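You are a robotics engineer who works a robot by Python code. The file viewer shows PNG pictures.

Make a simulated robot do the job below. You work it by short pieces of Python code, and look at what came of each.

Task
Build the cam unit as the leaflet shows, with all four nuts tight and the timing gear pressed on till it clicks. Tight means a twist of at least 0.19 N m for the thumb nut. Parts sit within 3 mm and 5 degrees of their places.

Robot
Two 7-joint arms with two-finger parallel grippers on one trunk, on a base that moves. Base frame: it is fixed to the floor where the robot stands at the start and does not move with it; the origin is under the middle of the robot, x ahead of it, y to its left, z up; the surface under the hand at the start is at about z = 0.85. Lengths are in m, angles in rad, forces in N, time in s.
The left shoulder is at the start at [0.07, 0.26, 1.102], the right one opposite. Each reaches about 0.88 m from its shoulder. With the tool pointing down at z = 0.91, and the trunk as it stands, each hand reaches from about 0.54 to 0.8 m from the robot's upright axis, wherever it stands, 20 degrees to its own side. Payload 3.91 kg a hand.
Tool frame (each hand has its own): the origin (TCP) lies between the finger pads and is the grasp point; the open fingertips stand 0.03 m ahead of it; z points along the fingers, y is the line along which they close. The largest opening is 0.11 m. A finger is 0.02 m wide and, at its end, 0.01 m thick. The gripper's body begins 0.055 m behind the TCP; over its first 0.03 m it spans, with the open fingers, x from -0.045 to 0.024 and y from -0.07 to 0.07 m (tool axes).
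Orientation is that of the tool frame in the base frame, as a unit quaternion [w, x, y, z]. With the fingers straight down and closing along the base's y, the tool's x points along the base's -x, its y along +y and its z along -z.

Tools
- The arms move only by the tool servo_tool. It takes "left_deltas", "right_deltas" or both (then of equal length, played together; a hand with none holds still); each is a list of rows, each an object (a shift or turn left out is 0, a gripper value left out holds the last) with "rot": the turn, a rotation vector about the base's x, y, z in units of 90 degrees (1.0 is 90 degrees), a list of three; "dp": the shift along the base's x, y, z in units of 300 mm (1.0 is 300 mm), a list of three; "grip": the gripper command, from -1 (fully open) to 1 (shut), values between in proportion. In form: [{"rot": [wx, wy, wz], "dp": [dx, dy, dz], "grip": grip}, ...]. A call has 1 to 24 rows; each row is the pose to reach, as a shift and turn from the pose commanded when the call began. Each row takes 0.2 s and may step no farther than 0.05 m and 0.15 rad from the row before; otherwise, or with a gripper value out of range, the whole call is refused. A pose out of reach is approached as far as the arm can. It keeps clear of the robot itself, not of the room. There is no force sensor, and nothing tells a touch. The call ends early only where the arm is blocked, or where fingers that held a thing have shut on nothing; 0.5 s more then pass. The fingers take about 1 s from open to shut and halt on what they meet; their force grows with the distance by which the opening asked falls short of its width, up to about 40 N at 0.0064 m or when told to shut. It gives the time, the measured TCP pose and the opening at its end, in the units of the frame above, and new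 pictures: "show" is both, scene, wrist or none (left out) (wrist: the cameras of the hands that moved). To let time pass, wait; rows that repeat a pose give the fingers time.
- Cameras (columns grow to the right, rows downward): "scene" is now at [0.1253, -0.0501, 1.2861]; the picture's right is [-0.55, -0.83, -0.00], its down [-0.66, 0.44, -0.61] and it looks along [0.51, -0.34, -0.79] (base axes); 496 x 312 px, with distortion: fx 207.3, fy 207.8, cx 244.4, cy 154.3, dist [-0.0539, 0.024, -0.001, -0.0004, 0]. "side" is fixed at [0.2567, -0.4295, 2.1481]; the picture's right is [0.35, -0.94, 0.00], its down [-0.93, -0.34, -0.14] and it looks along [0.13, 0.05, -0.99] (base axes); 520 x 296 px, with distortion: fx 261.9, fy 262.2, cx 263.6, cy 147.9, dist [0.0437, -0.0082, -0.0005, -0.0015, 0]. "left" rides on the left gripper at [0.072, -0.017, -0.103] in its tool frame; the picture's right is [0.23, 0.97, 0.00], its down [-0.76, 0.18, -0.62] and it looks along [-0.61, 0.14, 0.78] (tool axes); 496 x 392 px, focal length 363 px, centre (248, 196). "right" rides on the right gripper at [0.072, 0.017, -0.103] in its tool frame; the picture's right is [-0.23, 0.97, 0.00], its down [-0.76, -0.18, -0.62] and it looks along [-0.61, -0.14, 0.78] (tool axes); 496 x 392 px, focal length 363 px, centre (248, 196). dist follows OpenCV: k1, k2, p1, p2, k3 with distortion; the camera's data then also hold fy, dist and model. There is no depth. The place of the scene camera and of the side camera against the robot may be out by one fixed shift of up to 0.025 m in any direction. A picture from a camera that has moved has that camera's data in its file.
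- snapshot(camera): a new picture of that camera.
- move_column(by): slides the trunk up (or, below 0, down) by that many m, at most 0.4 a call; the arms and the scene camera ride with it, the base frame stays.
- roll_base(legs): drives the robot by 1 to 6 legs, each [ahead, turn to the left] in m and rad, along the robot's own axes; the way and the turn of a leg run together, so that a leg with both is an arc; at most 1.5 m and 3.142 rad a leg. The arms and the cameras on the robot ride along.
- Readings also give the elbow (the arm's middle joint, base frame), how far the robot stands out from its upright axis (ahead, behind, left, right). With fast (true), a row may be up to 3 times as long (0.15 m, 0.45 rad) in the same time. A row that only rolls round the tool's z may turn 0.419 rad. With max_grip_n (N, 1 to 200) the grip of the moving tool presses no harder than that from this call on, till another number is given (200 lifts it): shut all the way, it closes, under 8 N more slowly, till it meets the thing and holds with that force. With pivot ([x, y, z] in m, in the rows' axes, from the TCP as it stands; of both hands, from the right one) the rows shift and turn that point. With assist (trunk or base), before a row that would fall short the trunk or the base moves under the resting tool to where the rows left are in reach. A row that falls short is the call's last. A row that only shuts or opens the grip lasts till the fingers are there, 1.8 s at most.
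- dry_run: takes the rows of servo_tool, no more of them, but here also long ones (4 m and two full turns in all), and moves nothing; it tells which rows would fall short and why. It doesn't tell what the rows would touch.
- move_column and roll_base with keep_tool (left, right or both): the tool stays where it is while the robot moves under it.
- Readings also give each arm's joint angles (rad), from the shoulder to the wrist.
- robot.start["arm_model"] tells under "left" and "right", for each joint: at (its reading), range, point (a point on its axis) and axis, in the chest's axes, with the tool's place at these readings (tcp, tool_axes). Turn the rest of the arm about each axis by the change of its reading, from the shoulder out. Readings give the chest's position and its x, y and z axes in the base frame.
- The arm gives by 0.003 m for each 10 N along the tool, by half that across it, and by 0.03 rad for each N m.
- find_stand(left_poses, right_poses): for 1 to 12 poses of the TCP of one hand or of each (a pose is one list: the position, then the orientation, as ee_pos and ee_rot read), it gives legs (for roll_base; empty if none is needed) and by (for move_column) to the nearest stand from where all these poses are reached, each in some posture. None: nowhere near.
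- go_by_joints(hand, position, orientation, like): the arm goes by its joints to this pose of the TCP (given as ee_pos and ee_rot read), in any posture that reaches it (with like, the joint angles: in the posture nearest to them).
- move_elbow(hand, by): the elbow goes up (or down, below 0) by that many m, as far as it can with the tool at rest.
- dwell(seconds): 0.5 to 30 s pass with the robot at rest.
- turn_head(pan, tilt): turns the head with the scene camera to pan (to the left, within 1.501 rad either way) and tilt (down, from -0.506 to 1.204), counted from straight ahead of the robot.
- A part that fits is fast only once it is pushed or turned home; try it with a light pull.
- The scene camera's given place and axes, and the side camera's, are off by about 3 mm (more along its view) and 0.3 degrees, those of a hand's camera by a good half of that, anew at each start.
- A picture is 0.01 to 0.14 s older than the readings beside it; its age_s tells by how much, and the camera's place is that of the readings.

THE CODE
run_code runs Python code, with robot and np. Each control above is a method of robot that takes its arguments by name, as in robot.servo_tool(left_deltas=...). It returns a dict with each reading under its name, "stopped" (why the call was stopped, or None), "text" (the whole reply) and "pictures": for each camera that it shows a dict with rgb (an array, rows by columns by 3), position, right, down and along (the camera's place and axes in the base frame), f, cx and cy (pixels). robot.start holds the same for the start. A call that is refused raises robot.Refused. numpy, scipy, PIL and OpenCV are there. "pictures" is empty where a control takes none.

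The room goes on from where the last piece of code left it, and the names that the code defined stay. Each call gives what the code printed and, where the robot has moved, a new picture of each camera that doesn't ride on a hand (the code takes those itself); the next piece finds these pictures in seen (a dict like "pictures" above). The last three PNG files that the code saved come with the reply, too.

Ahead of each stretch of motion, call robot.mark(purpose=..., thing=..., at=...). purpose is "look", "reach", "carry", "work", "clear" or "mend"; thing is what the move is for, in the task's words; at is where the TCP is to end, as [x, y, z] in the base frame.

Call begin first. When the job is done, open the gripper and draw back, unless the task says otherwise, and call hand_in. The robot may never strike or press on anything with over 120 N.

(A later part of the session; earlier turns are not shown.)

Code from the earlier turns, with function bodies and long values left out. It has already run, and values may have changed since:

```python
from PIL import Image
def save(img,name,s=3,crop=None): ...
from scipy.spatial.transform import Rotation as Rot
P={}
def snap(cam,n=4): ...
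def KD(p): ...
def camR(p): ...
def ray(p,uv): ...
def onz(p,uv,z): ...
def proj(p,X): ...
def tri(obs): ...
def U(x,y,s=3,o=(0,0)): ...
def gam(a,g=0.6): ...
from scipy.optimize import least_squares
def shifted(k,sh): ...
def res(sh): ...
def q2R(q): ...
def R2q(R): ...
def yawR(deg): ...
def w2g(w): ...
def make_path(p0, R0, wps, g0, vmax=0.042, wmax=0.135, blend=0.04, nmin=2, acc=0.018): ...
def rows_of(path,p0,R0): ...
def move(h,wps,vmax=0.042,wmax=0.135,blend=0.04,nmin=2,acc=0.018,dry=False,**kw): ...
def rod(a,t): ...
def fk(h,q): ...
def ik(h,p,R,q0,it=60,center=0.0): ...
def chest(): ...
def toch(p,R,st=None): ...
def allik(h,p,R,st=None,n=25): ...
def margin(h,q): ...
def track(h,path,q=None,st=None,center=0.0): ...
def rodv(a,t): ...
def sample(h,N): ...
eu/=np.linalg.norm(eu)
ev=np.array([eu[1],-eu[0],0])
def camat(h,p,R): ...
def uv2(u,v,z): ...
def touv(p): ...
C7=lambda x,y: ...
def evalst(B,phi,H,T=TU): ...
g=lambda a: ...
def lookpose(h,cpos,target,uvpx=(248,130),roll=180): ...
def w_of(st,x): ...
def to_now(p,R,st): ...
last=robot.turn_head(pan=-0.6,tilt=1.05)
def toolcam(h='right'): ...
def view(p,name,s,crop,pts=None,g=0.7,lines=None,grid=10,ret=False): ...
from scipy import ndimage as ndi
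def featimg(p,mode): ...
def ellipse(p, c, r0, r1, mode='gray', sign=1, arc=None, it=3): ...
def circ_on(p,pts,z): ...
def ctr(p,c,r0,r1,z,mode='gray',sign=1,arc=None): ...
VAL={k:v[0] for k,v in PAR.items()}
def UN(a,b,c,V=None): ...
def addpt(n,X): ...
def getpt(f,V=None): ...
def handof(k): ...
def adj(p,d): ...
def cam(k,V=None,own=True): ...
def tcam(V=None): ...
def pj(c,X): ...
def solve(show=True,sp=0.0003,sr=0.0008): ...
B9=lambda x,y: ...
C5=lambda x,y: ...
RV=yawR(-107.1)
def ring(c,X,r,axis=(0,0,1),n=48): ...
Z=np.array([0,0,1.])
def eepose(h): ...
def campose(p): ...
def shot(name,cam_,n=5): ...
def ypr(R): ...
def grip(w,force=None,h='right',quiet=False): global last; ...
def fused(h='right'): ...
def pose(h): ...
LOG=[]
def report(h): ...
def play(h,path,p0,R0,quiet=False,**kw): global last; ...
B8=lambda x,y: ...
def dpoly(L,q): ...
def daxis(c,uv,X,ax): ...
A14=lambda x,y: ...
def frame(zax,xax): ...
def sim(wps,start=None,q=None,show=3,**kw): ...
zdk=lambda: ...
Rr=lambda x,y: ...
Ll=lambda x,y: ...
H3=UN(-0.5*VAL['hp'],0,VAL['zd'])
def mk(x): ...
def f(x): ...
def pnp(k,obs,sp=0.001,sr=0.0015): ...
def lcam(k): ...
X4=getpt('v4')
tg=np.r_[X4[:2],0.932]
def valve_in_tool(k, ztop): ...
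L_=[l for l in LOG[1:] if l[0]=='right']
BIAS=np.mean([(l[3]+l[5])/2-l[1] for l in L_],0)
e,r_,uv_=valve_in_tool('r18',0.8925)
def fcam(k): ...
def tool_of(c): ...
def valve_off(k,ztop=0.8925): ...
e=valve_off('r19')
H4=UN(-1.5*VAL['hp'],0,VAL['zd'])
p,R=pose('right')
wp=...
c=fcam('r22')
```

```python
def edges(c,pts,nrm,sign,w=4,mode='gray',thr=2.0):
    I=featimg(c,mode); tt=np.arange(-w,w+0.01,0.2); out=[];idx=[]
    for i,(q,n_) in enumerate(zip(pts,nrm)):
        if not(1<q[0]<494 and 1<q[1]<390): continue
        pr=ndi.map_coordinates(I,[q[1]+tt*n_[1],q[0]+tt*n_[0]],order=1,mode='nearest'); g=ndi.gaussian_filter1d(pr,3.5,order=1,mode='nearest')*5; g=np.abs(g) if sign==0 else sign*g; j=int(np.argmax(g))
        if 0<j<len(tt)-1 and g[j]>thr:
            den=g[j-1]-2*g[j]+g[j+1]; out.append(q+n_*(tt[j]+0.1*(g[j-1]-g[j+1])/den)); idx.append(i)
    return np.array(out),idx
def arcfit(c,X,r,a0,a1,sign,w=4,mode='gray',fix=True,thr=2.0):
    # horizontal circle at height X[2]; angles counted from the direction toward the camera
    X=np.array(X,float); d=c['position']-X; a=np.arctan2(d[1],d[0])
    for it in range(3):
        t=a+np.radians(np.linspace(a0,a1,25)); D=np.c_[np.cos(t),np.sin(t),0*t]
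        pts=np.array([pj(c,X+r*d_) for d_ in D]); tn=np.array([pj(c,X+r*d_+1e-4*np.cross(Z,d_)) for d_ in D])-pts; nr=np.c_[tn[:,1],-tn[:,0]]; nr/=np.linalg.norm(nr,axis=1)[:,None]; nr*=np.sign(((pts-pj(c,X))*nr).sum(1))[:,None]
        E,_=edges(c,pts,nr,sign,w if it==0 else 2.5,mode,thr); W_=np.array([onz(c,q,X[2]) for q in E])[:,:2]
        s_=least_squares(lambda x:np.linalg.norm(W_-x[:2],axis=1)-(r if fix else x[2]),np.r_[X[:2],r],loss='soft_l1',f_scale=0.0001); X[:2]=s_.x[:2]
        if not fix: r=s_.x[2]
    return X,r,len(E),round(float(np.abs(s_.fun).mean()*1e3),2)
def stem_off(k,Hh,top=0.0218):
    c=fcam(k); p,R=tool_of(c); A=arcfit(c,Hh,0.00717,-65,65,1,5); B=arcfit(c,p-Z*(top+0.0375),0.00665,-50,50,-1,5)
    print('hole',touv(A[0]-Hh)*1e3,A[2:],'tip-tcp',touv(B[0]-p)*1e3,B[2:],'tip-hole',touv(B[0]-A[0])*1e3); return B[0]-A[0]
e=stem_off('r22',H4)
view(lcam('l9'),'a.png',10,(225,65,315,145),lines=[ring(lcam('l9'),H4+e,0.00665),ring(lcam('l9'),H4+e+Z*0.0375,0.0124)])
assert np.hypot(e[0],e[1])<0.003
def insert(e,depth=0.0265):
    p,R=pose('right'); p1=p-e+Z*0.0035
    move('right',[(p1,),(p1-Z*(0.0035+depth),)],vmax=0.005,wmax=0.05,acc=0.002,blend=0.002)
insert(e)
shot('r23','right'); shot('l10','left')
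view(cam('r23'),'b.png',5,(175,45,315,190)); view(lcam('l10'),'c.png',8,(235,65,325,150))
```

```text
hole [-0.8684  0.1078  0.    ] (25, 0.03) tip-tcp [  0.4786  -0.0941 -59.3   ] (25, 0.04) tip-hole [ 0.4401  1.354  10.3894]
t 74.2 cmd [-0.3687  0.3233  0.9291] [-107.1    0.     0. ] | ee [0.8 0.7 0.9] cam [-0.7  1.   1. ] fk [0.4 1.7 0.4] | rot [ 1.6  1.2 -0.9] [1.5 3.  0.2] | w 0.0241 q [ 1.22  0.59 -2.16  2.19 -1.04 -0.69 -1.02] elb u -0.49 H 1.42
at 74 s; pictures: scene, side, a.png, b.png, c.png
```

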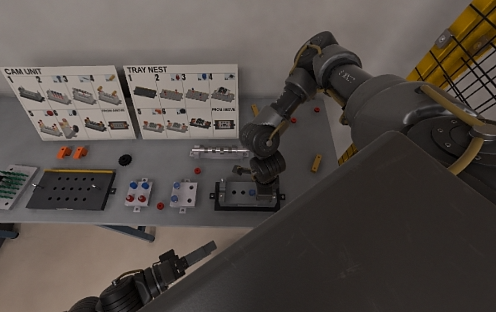

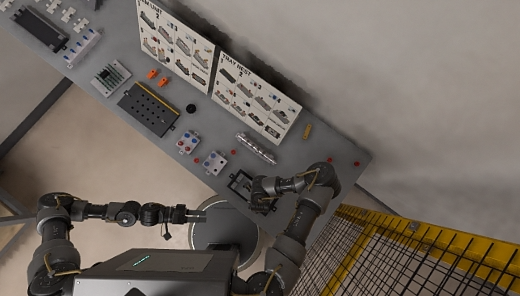

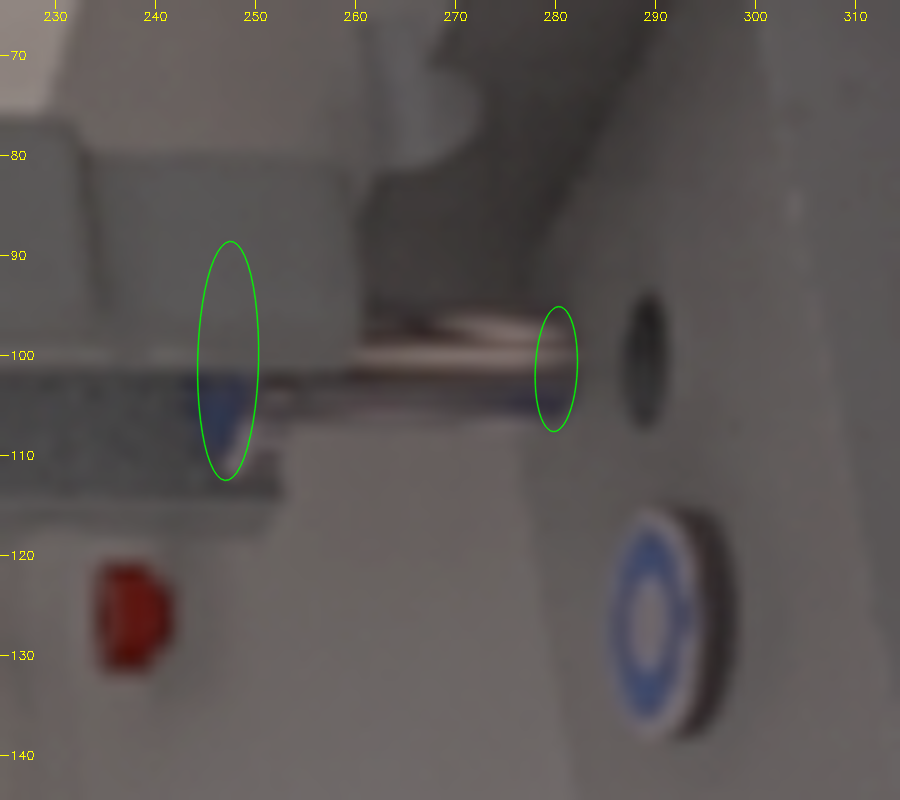

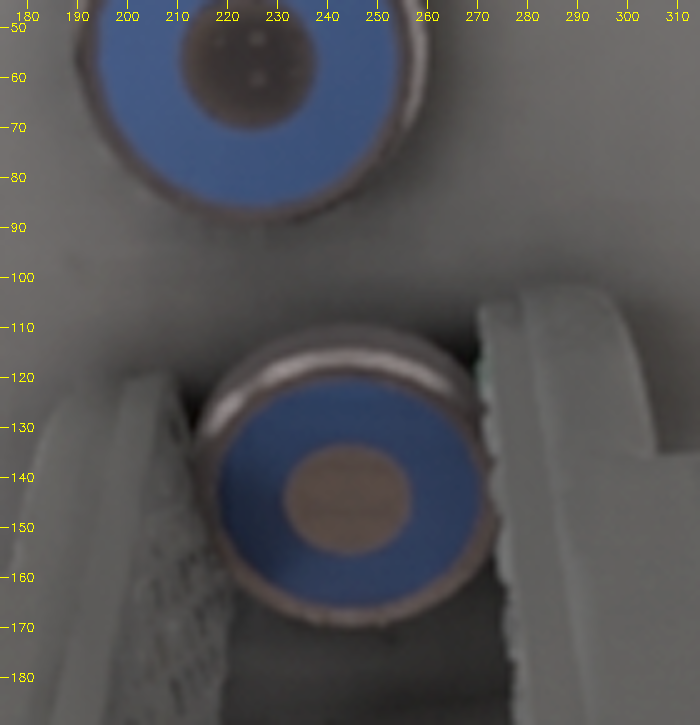

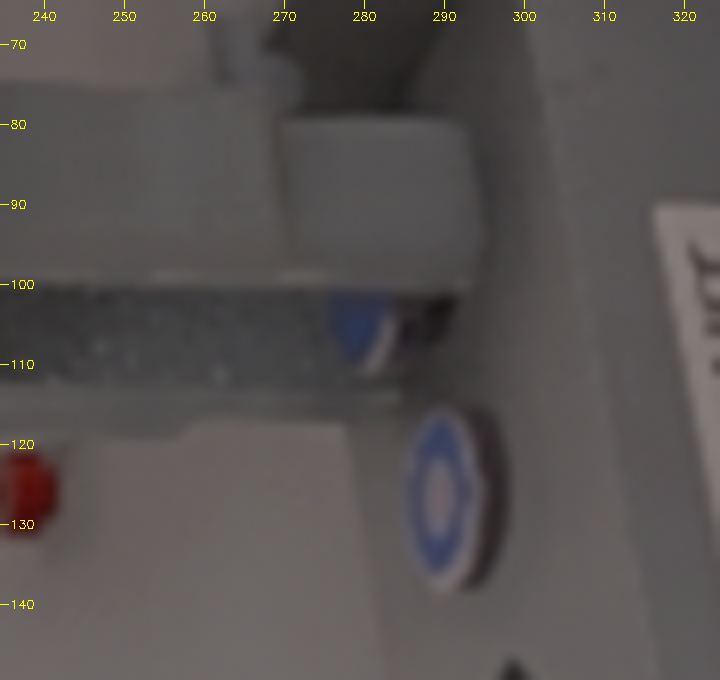

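```python
NS=[100]
def rshot(n=4):
    NS[0]+=1; k='r%d'%NS[0]; shot(k,'right',n); return k
def lshot(n=5):
    NS[0]+=1; k='l%d'%NS[0]; shot(k,'left',n); return k
def fetch_valve(i,Xv,Hh):
    p,R=pose('right')
    robot.mark(purpose='clear',thing='tappet %d'%(i-1),at=(p+Z*0.06).tolist()); grip(0.036,quiet=True)
    robot.mark(purpose='reach',thing='tappet %d'%i,at=np.r_[Xv[:2],0.913].tolist())
    move('right',[(np.r_[p[:2],1.0],),(uv2(-0.15,touv(Xv)[1],1.0),),(np.r_[Xv[:2],0.95],),(np.r_[Xv[:2],0.93],)],blend=0.03,acc=0.012)
    e=valve_off(rshot()); print(touv(e)); assert np.hypot(e[0],e[1])<0.004
    p,R=pose('right'); move('right',[(p+e+Z*0.0195,)],nmin=3)
    k1=rshot(); e=valve_off(k1); print(touv(e)); assert np.hypot(e[0],e[1])<0.002 and -e[2]<0.0225; top=-e[2]
    grip(None,7); assert 0.023<last['right_width']<0.026
    robot.mark(purpose='carry',thing='tappet %d'%i,at=(Hh+Z*0.032).tolist())
    p,R=pose('right'); uh=touv(Hh)[0]
    lift=[(p+Z*d_,R,1.0) for d_ in (0.002,0.007,0.014,0.022)]
    wp=[(np.r_[p[:2],0.975],),(uv2(-0.18,0.325,1.022),),(np.r_[Hh[:2],1.022],),(np.r_[Hh[:2],0.965],)]
    play('right',lift+make_path(lift[-1][0],R,wp,1.0,vmax=0.033,blend=0.03,acc=0.009),p,R)
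    k=rshot(); kl=lshot(); e=stem_off(k,Hh,top)
    view(fcam(k),'a.png',5,(175,45,315,190)); c=lcam(kl); y=pj(c,Hh)[1]
    view(c,'b.png',7,(225,80,325,205),lines=[ring(c,Hh+e,0.00665)]); return e,top
H2=UN(0.5*VAL['hp'],0,VAL['zd']); e,top=fetch_valve(3,getpt('v3'),H2)
```

```text
t 78.0 cmd [-0.061   0.3002  0.93  ] [-107.1    0.     0. ] | ee [ 1.2 -0.9  0.5] cam [ 2.4 -0.4  1.3] fk [1.6 0.1 0.9] | rot [ 1.6  1.2 -0.9] [3.  1.3 0.9] | w 0.0363 q [ 1.31 -0.14 -2.05  1.32 -1.08 -0.14 -1.04] elb u -0.24 H 1.4197 
r 0.004883915600188837 0.01027797746159889
[-0.0001 -0.0006 -0.0384]
t 78.9 cmd [-0.0611  0.2996  0.9111] [-107.1    0.     0. ] | ee [0.3 0.4 1.1] cam [-0.5  0.2  0.3] fk [ 1.4 -0.4 -0. ] | rot [ 1.6  1.2 -0.9] [ 2.1  1.  -0.1] | w 0.0363 q [ 1.27 -0.15 -2.08  1.26 -1.05 -0.15 -1.07] elb u -0.24 H 1.4193 
r 0.004864848747363736 0.0103286113482512
[ 0.0003 -0.0008 -0.0193]
t 80.7 cmd [-0.0611  0.2996  0.9111] [-107.1    0.     0. ] | ee [0.5 0.7 0.9] cam [-0.3  0.4  0.2] fk [ 2.3  0.5 -0.1] | rot [ 1.6  1.2 -0.9] [ 2.2  0.8 -0. ] | w 0.0243 q [ 1.27 -0.15 -2.08  1.26 -1.05 -0.15 -1.08] elb u -0.24 H 1.4193 
t 84.7 cmd [-0.3042  0.3248  0.965 ] [-107.1    0.     0. ] | ee [-0.1  0.9 -0.4] cam [-1.9  0.7 -0.5] fk [-0.3  0.8  0.3] | rot [ 0.4  2.8 -2.5] [ 2.3 -0.4 -0.4] | w 0.0243 q [ 1.32  0.43 -2.09  2.17 -1.16 -0.54 -0.84] elb u -0.42 H 1.4207 
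hole [-0.4506 -0.596   0.    ] (25, 0.03) tip-tcp [  0.8392  -0.5473 -56.832 ] (25, 0.03) tip-hole [ 0.3146  0.8716 10.8688]
at 85 s; pictures: scene, side, a.png, b.png
```

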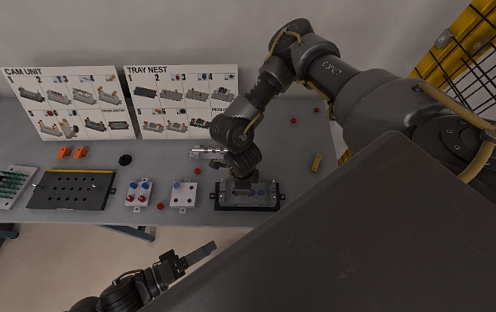

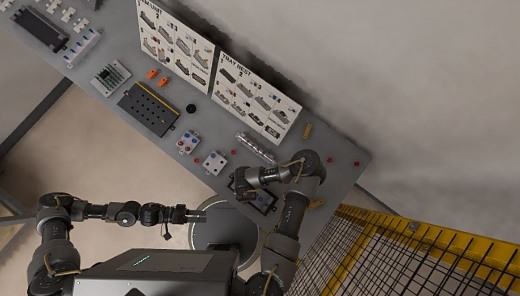

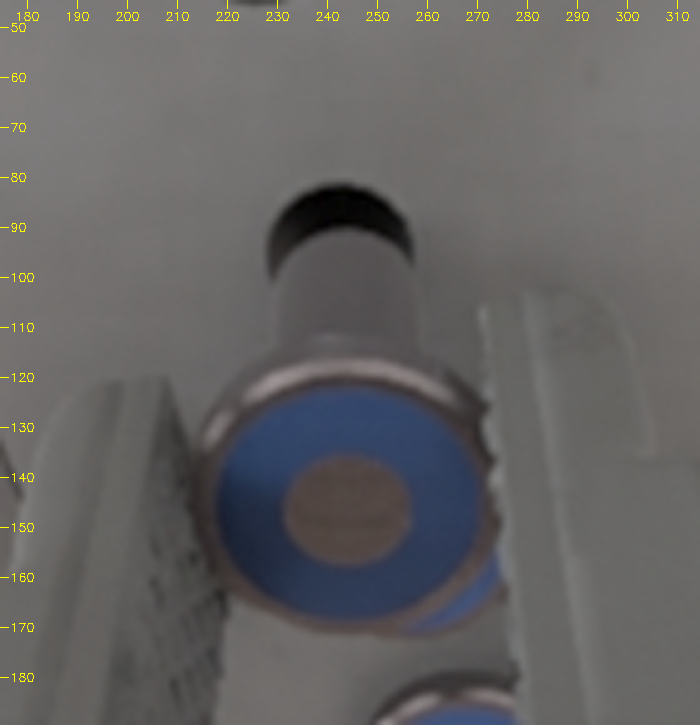

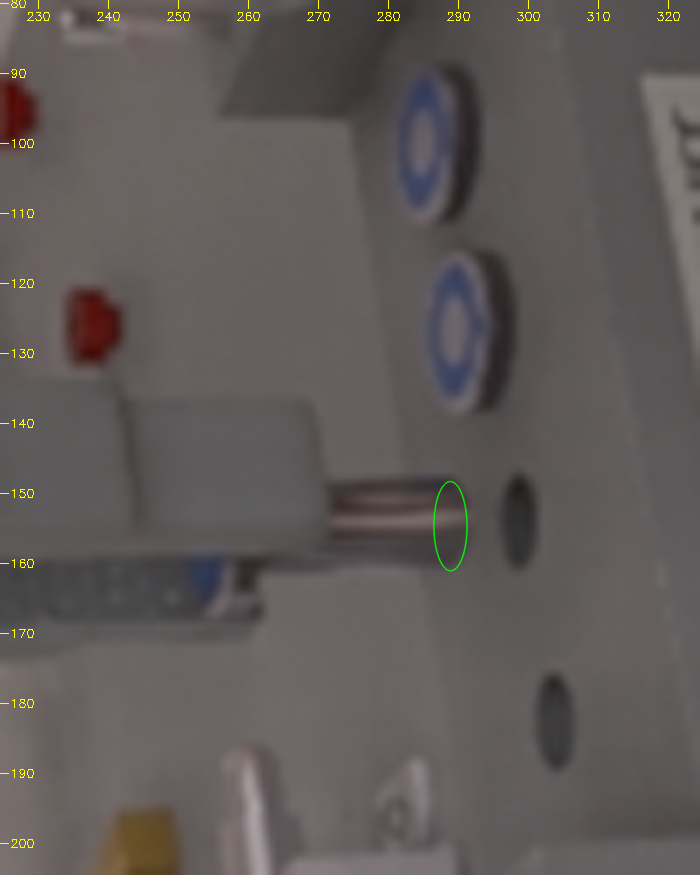

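```python
def head_px(k): return ctr(tcam()|{'rgb':P[k]['rgb']},(244,146),4,17,0.02,'blue',1)[0]
def do_insert(e,top):
    a=head_px('r%d'%(NS[0]-1)); insert(e-eu*0.0004,top+0.0375-0.032); k=rshot(); b_=head_px(k); dz=tool_of(fcam(k))[0][2]-pose('right')[0][2]; print('head px',a,b_,'dz',dz)
    assert np.linalg.norm(a-b_)<3 and dz<0.0025 and 0.023<last['right_width']<0.026
do_insert(e,top)
H1=UN(1.5*VAL['hp'],0,VAL['zd']); e,top=fetch_valve(4,uv2(-0.061,0.3498,0.8925),H1)
```

```text
t 86.9 cmd [-0.3041  0.3239  0.9293] [-107.1    0.     0. ] | ee [ 0.5 -0.4  0.5] cam [-0.9  1.2  0.8] fk [-0.1  0.1  0.4] | rot [ 1.6  1.2 -2.5] [1.2 2.3 0.3] | w 0.0243 q [ 1.25  0.43 -2.12  2.08 -1.08 -0.57 -0.94] elb u -0.42 H 1.4196 
head px [244.0668 146.8165] [244.0062 146.7747] dz 0.0006288814453121461
t 90.4 cmd [-0.061   0.3498  0.93  ] [-107.1    0.     0. ] | ee [-0.2 -0.6  0.3] cam [-0.5  1.5  1.9] fk [-0.4  0.   0.5] | rot [ 2.8 -0.4 -2.5] [ 1.5  0.8 -0.5] | w 0.0362 q [ 1.31 -0.08 -2.03  1.23 -1.08 -0.1  -1.18] elb u -0.25 H 1.4195 
r 0.004896376698311625 0.01034596181136217
[ 0.0012 -0.0008 -0.0386]
t 91.5 cmd [-0.0598  0.349   0.9109] [-107.1    0.     0. ] | ee [-0.   0.6  0.7] cam [ 0.1 -0.5 -0.1] fk [-0.3 -0.8 -0.4] | rot [ 1.6  1.2 -2.5] [ 3.4  2.  -0.3] | w 0.0362 q [ 1.27 -0.1  -2.05  1.17 -1.04 -0.1  -1.21] elb u -0.25 H 1.4194 
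r 0.004877182635841654 0.010362860816818953
[-0.0004  0.0004 -0.0187]
t 92.7 cmd [-0.0598  0.349   0.9109] [-107.1    0.     0. ] | ee [-0.   0.6  0.8] cam [ 0.  -0.4 -0. ] fk [-0.3 -1.  -0.4] | rot [ 1.6  1.2 -2.5] [ 3.1  2.2 -0.3] | w 0.0245 q [ 1.27 -0.1  -2.05  1.17 -1.04 -0.1  -1.21] elb u -0.25 H 1.4194 
t 96.8 cmd [-0.2722  0.3249  0.965 ] [-107.1    0.     0. ] | ee [-0.4  1.3  1.4] cam [-0.7  1.2  1.4] fk [-0.1  0.4  1.2] | rot [ 2.8 -0.4 -2.5] [ 3.4 -0.1 -0.8] | w 0.0245 q [ 1.32  0.37 -2.04  2.1  -1.19 -0.48 -0.83] elb u -0.4 H 1.4198 
hole [-0.3845  0.428   0.    ] (25, 0.02) tip-tcp [ -0.0827   0.2883 -56.2082] (25, 0.04) tip-hole [-0.2149  1.1175 13.3379]
at 97 s; pictures: scene, side, a.png, b.png
```

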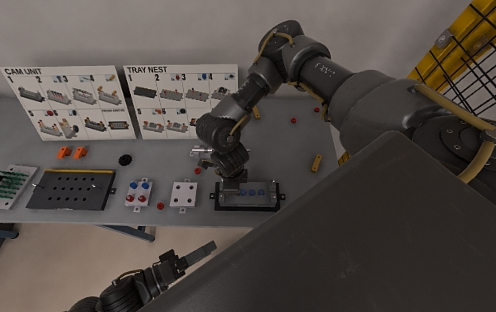

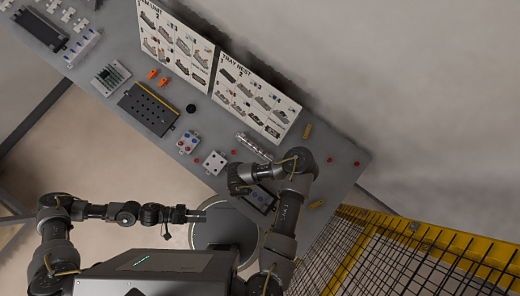

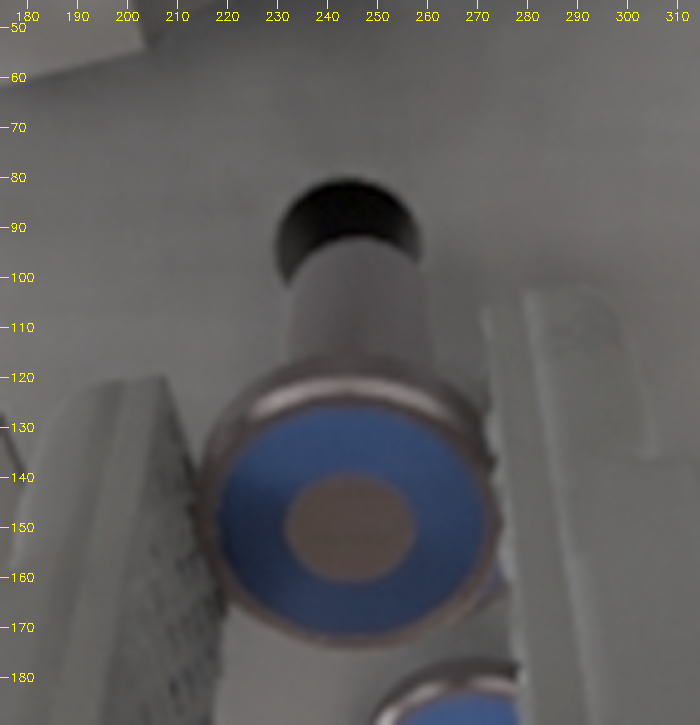

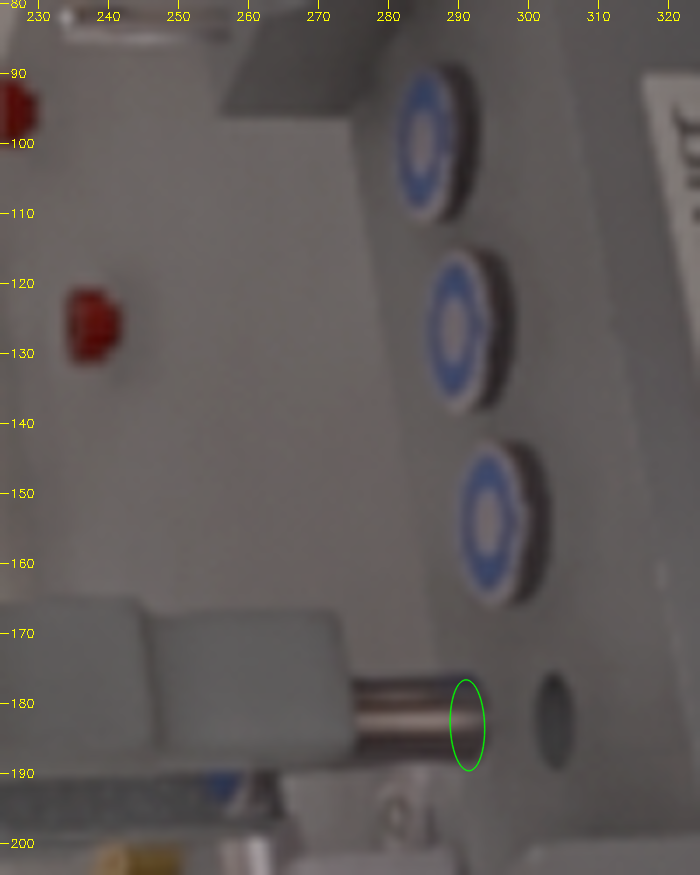

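```python
do_insert(e,top)
p,R=pose('right')
robot.mark(purpose='clear',thing='tappet 4',at=(p+Z*0.06).tolist()); grip(0.040,quiet=True)
# shaft axis from earlier pictures
def f(x):
    X=uv2(-0.2,x[0],x[1]); ax=eu+ev*x[2]
    return [daxis(cam('r6'),U(1174,150),X,ax),daxis(cam('r6'),U(1171,330),X,ax),daxis(cam('r1'),U(1440,265),X,ax),daxis(cam('l2'),C5(237,1215),X,ax),daxis(cam('l2'),C5(206,920),X,ax)]
s=least_squares(f,[0.5,0.89,0]); print(s.x,s.fun)
for q in [(1174,107),(1174,222),(1174,295),(1172,370),(1180,430)]: print(touv(onz(cam('r6'),U(*q),s.x[1]+0.012)))
tg=uv2(-0.200,s.x[0],0.995)
robot.mark(purpose='reach',thing='camshaft',at=uv2(-0.205,s.x[0],0.91).tolist())
move('right',[(np.r_[p[:2],1.0],),(uv2(-0.25,0.39,1.005),),(tg,RV,0.06)],blend=0.03,acc=0.012)
k=rshot(8); kl=lshot(); print(k,kl)
view(fcam(k),'a.png',5,(150,0,340,250)); view(lcam(kl),'b.png',6,(225,80,325,275))
```

```text
t 99.2 cmd [-0.2716  0.3238  0.9275] [-107.1    0.     0. ] | ee [ 0.2 -0.5  0.4] cam [0.5 1.  1.6] fk [-0.8 -1.1  0.3] | rot [ 1.6  1.2 -2.5] [ 1.9  0.7 -0.1] | w 0.0245 q [ 1.24  0.36 -2.07  2.   -1.11 -0.52 -0.94] elb u -0.41 H 1.4195 
head px [244.5791 150.2854] [244.5511 150.3089] dz 0.0010373132431429344
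[0.5029 0.8881 0.0384] [-0.0006  0.0008 -0.0002  0.001  -0.001 ]
[-0.1583  0.4997  0.9001]
[-0.1778  0.5001  0.9001]
[-0.1915  0.5003  0.9001]
[-0.2069  0.5002  0.9001]
[-0.2207  0.502   0.9001]
t 102.5 cmd [-0.2     0.5029  0.995 ] [-107.1    0.     0. ] | ee [0.3 0.1 1.3] cam [-1.4  0.7  0.8] fk [ 0.1 -1.   0.5] | rot [ 2.   4.  -2.5] [ 3.6  3.2 -1.3] | w 0.0587 q [ 1.46  0.41 -1.99  1.53 -1.1  -0.08 -1.41] elb u -0.41 H 1.42 
r111 l112
at 102 s; pictures: scene, side, a.png, b.png
```

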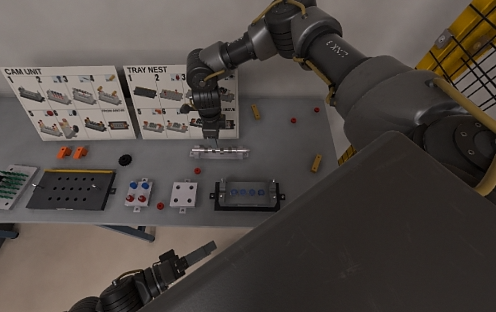

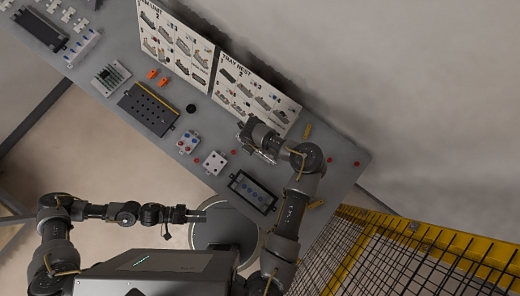

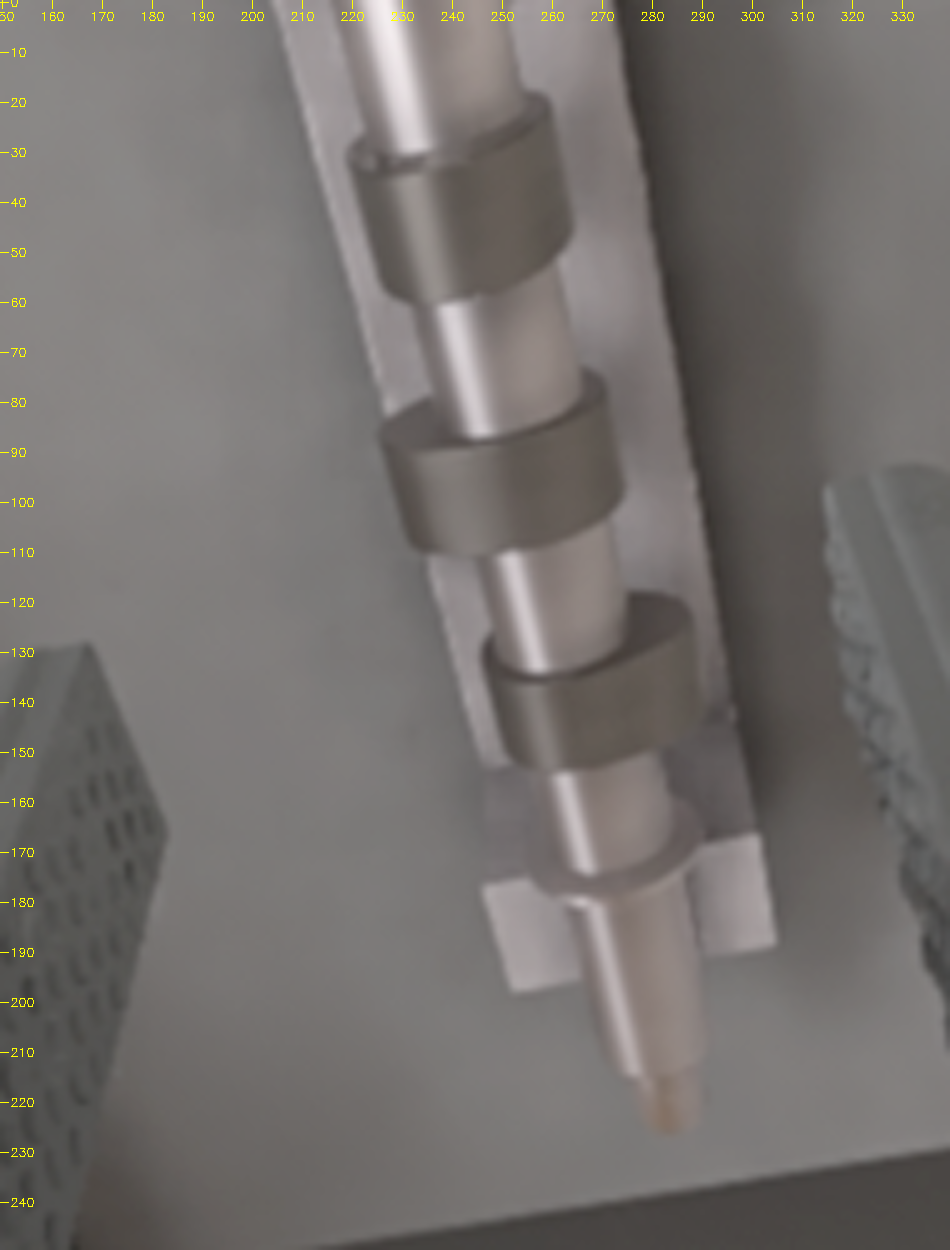

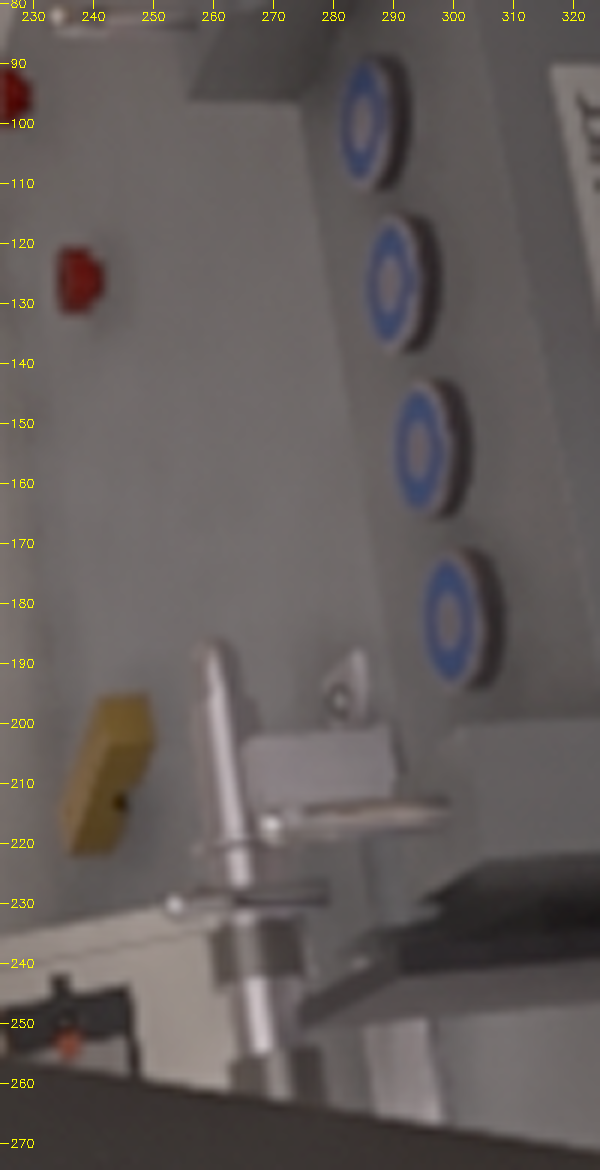

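```python
c1=fcam('r111'); c2=cam('r6'); c3=cam('r1'); c4=lcam('l112')
A5=lambda x,y:np.array(U(x,y,5,(150,0))); L6=lambda x,y:np.array(U(x,y,6,(225,80)))
def shaft(x):
    u0,v0,z0,yw=x[:4]; ax=eu*np.cos(yw)+ev*np.sin(yw); b_=ev*np.cos(yw)-eu*np.sin(yw); return uv2(u0,v0,z0),ax,b_
def lobe(c,x,i,side):
    X,ax,b_=shaft(x); roll,rs_,rb,h_,lw,kk=x[4:10]; t0=[np.pi,0,-np.pi/2,np.pi/2][i]+roll; t=np.linspace(0,2*np.pi,73)
    r=rb+h_*np.maximum(0,np.cos(t-t0))**kk; C=X+ax*((1.5-i)*0.032+side*lw/2)
    return [pj(c,C+r_*(np.cos(t_)*Z+np.sin(t_)*b_)) for r_,t_ in zip(r,t)]
def f(x):
    X,ax,b_=shaft(x); out=[]
    for q in [(341,20),(362,120),(413,320),(433,400),(482,570),(494,640),(535,785),(548,845),(577,930),(607,1050),(509,20),(523,85),(563,280),(582,370),(612,530),(626,610),(663,770),(672,825),(686,895),(703,1030)]: out.append((abs(daxis(c1,A5(*q),X,ax))-x[5])*1500)
    for (i,sd_),qs in {(1,-1):[(385,290),(425,304),(480,293),(530,270),(565,240)],(1,1):[(349,160),(370,174),(420,169),(480,155),(530,130),(548,100)],(2,-1):[(410,540),(460,556),(540,549),(600,520),(622,492)],(2,1):[(379,435),(410,449),(480,447),(560,427),(600,397)],(3,-1):[(512,757),(560,771),(620,762),(670,740),(698,708)],(3,1):[(484,660),(520,681),(570,681),(640,655),(690,618),(660,593)]}.items():
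        L=lobe(c1,x,i,sd_); out+=[dpoly(L,A5(*q)) for q in qs]
    for q in [(1119,150),(1228,130),(1122,330),(1220,320)]: out.append((abs(daxis(c2,U(*q),X,ax))-x[5])*1500)
    for (i,sd_),qs in {(0,-1):[(1120,103),(1170,107),(1225,90)],(1,-1):[(1120,283),(1175,296),(1220,277)],(2,-1):[(1175,430),(1215,412)]}.items():
        L=lobe(c2,x,i,sd_); out+=[0.5*dpoly(L,np.array(U(*q))) for q in qs]
    out+=[600*daxis(c4,L6(258,1010),X,ax),600*daxis(c4,L6(215,660),X,ax),(x[9]-3)/2]
    L=ring(c1,X-ax*x[10],x[11],ax); out+=[dpoly(L,A5(*q)) for q in [(535,880),(580,898),(640,893),(685,868),(702,835)]]
    return out
s=least_squares(f,[-0.2,0.502,0.888,0,0,0.009,0.012,0.005,0.014,3,0.077,0.013],x_scale=[1,1,1,10,100,1,1,1,1,500,1,1],loss='soft_l1'); print(s.x,np.round(s.fun,1)); SX=s.x
X,ax,b_=shaft(SX)
ln=lambda c:[lobe(c,SX,i,sd_) for i in range(4) for sd_ in(-1,1)]+[ring(c,X+ax*d_*SX[10],SX[11],ax) for d_ in(-1,1)]+[ring(c,X+ax*0.104,SX[5],ax),ring(c,X-ax*0.112,SX[5],ax),ring(c,X-ax*0.132,0.006,ax)]
view(c1,'a.png',5,(190,0,340,250),lines=ln(c1)); view(c3,'b.png',7,(430,0,496,150),lines=ln(c3)); view(c4,'c.png',9,(240,175,300,275),lines=ln(c4))
```

```text
[-0.2005  0.5044  0.8848  0.     -0.0407  0.0088  0.0113  0.0049  0.0134  2.874   0.0751  0.0126] [-0.7  0.   0.2  0.3 -0.6  0.5 -0.2  0.3 -1.1 -1.   0.3  0.4  0.4  0.5 -0.  -0.5  0.3 -0.2 -0.3 -2.7  0.1  0.3  0.2  0.7  0.4  0.   0.1  0.5  0.1  0.6  0.2
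  0.2  0.3  0.6  0.2  0.4  0.5  0.3  0.1  0.4  0.2  0.1  0.1  0.2  0.3  1.2  0.3  0.3  0.3  0.6  0.4  0.2  0.7  0.2  0.4  0.5  0.2  0.7  0.1  0.8  0.5  0.9
  0.1  0.7  1.5  0.6 -0.1  0.2  0.4  0.2  0.3  0.1]
at 102 s; pictures: a.png, b.png, c.png
```

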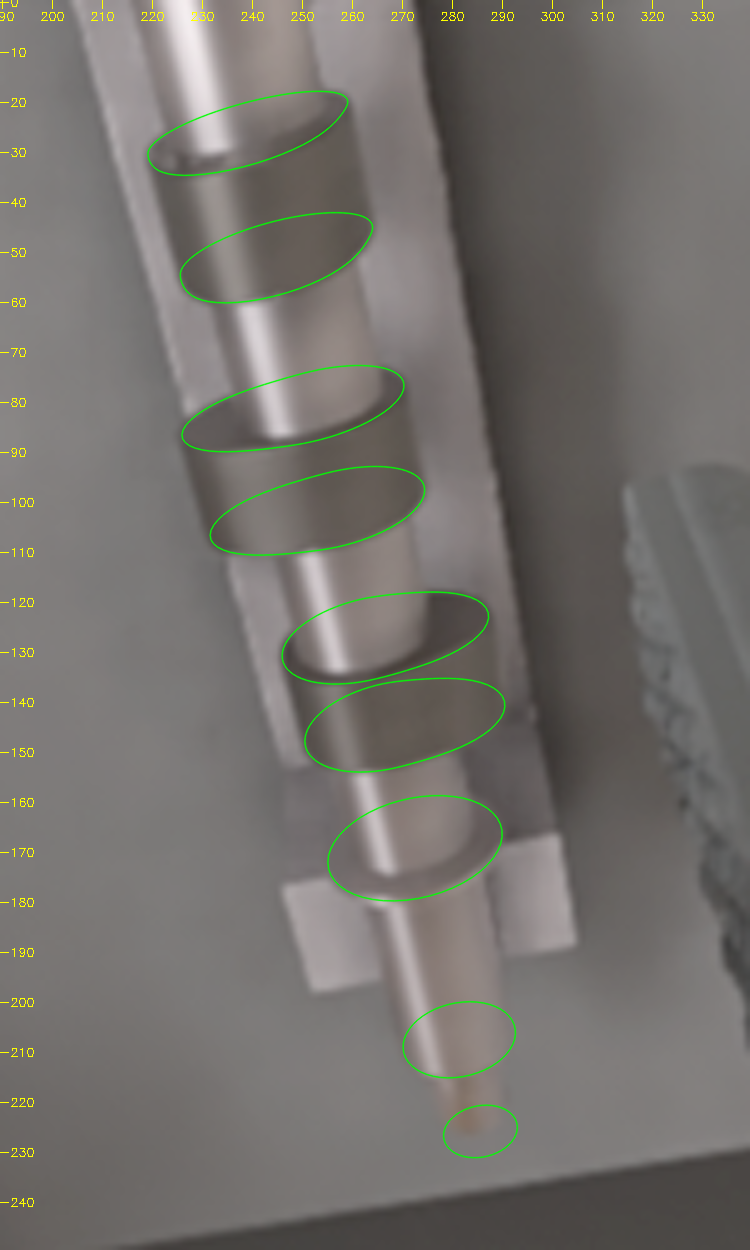

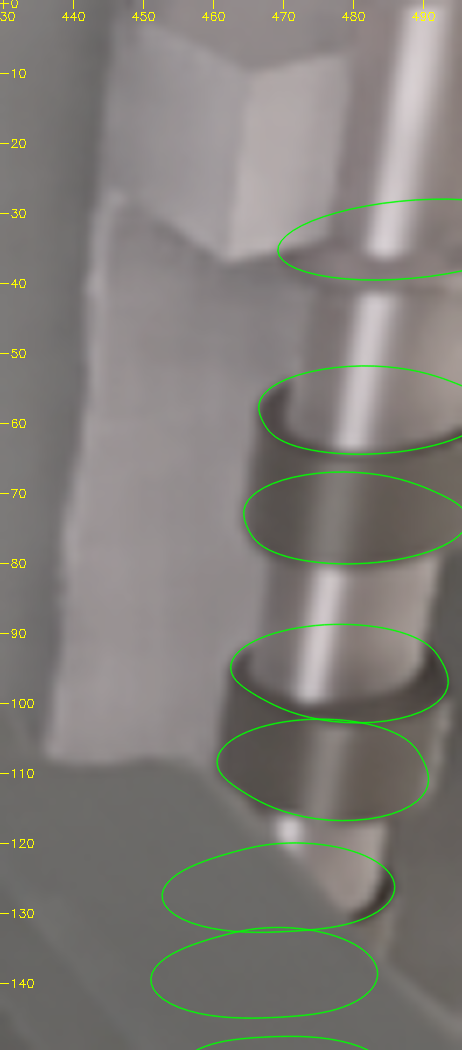

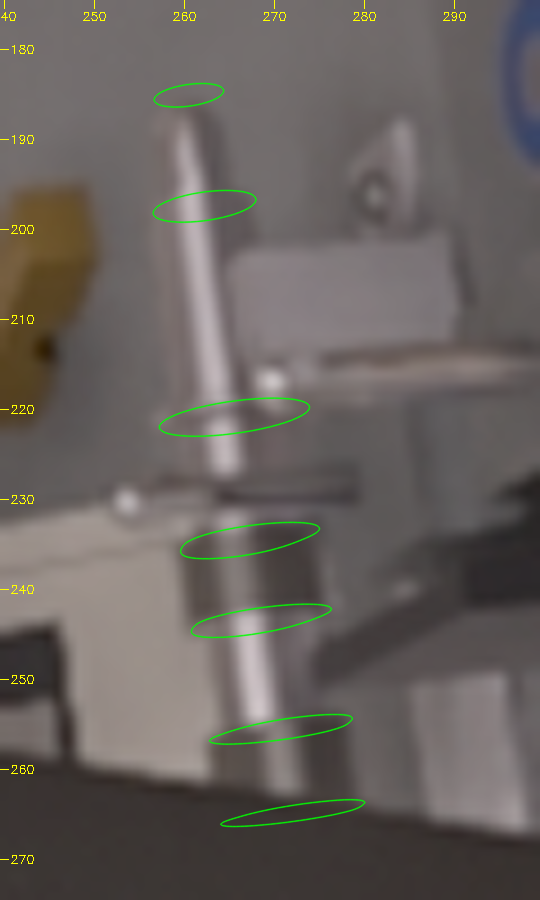

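```python
c=fcam('r111'); pt_,_=tool_of(c); p,R=pose('right')
G=uv2(SX[0]+0.0155,SX[1],SX[2]+0.0195); tg=G+(p-pt_)*0.7
robot.mark(purpose='reach',thing='camshaft',at=G.tolist())
move('right',[(tg+Z*0.035,RV,0.042),(tg,)],acc=0.008)
k=rshot(); c=fcam(k); print(k,touv(tool_of(c)[0]-G)*1e3)
view(c,'a.png',5,(150,0,340,250),lines=ln(c))
```

```text
t 104.2 cmd [-0.1846  0.5041  0.9035] [-107.1    0.     0. ] | ee [ 0.1 -1.2 -0.9] cam [ 0.6  0.8 -0.9] fk [ 1.4 -1.5 -1.3] | rot [ 4.  -2.  -2.5] [ 1.6 -0.2 -1. ] | w 0.0429 q [ 1.29  0.29 -2.04  1.23 -0.96 -0.08 -1.55] elb u -0.38 H 1.42 
r113 [ 0.6967 -0.4774 -1.6368]
at 104 s; pictures: scene, side, a.png
```

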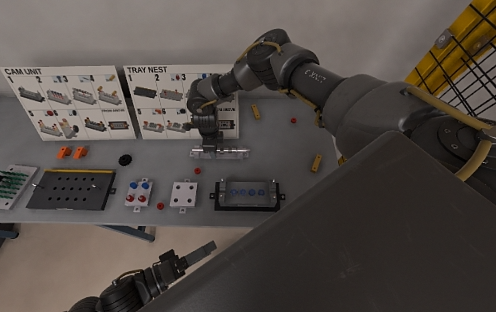

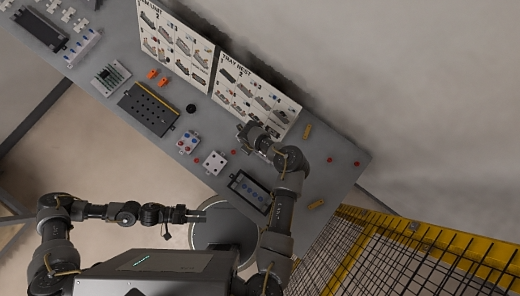

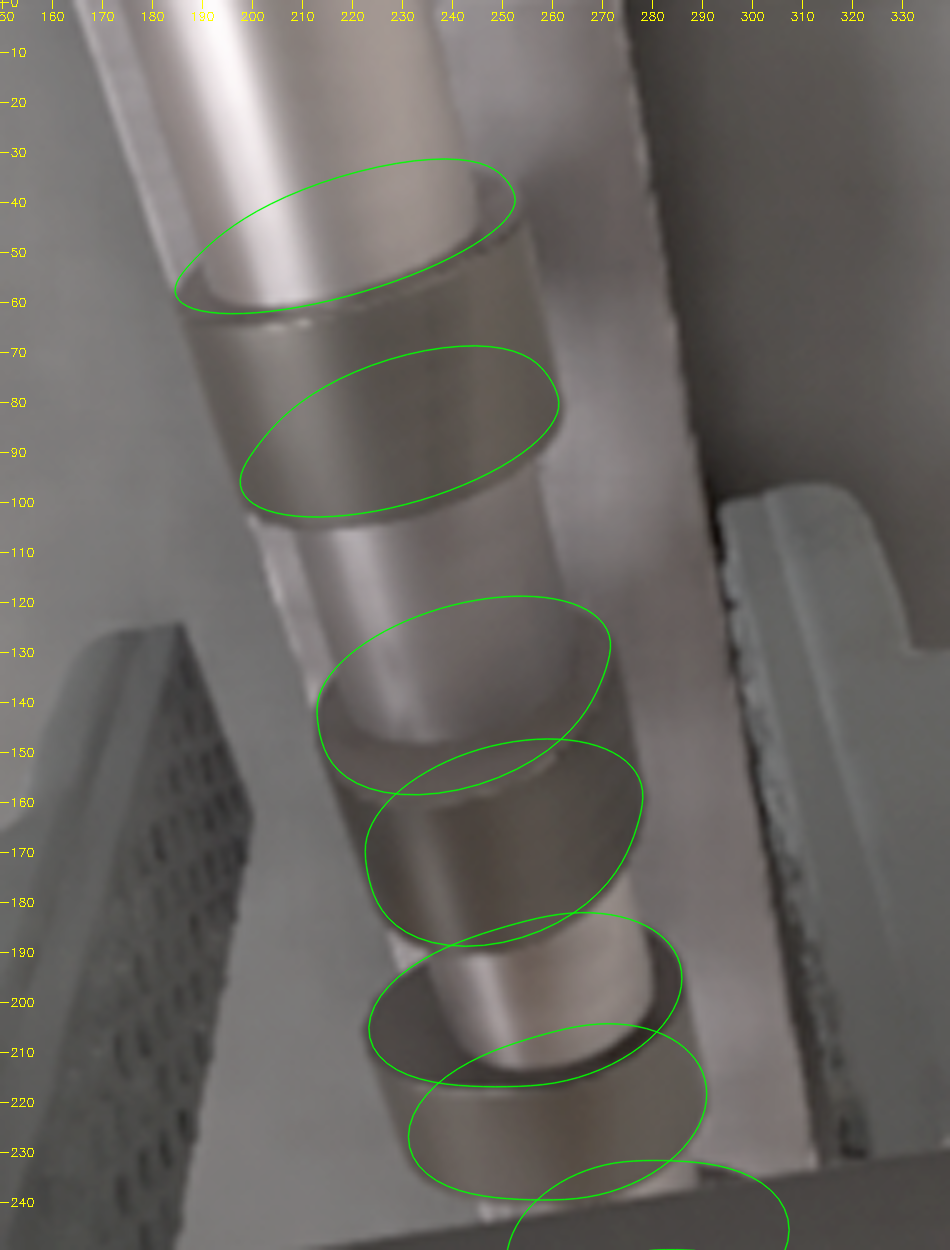

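```python
grip(None,40); ka=rshot()
robot.mark(purpose='carry',thing='camshaft',at=UN(0.0167,0,0.018).tolist())
p,R=pose('right'); move('right',[(p+Z*0.015,)],vmax=0.006,acc=0.0025)
kb=rshot(); kl=lshot(); print(ka,kb,kl)
Image.fromarray(np.hstack([view(P[k_],'',5,(170,0,310,250),ret=True) for k_ in(ka,kb)])).save('a.png')
SX2=SX.copy(); SX2[2]+=0.015; X,ax,b_=shaft(SX2); c=lcam(kl)
view(c,'b.png',9,(230,175,300,275),lines=[ring(c,X-ax*0.075,0.0126,ax),ring(c,X-ax*0.112,SX[5],ax),ring(c,X-ax*0.129,0.005,ax),lobe(c,SX2,3,1),lobe(c,SX2,2,-1)])
```

```text
t 105.2 cmd [-0.1846  0.5041  0.9035] [-107.1    0.     0. ] | ee [ 0.8  0.2 -0.7] cam [ 0.6  1.  -0.9] fk [ 0.6 -0.6 -1.8] | rot [ 1.2 -1.6 -2.5] [ 2.7 -1.4  0.8] | w 0.0228 q [ 1.29  0.29 -2.05  1.23 -0.96 -0.08 -1.55] elb u -0.38 H 1.42 
t 106.5 cmd [-0.1846  0.5041  0.9185] [-107.1    0.     0. ] | ee [ 0.1 -0.2 -0.2] cam [-0.2  0.5 -0.9] fk [-1.5  0.4 -1. ] | rot [ 1.6  1.2 -0.9] [ 3.5  3.2 -0.6] | w 0.0228 q [ 1.32  0.31 -2.03  1.28 -0.99 -0.08 -1.53] elb u -0.38 H 1.4197 
r114 r115 l116
at 106 s; pictures: scene, side, a.png, b.png
```

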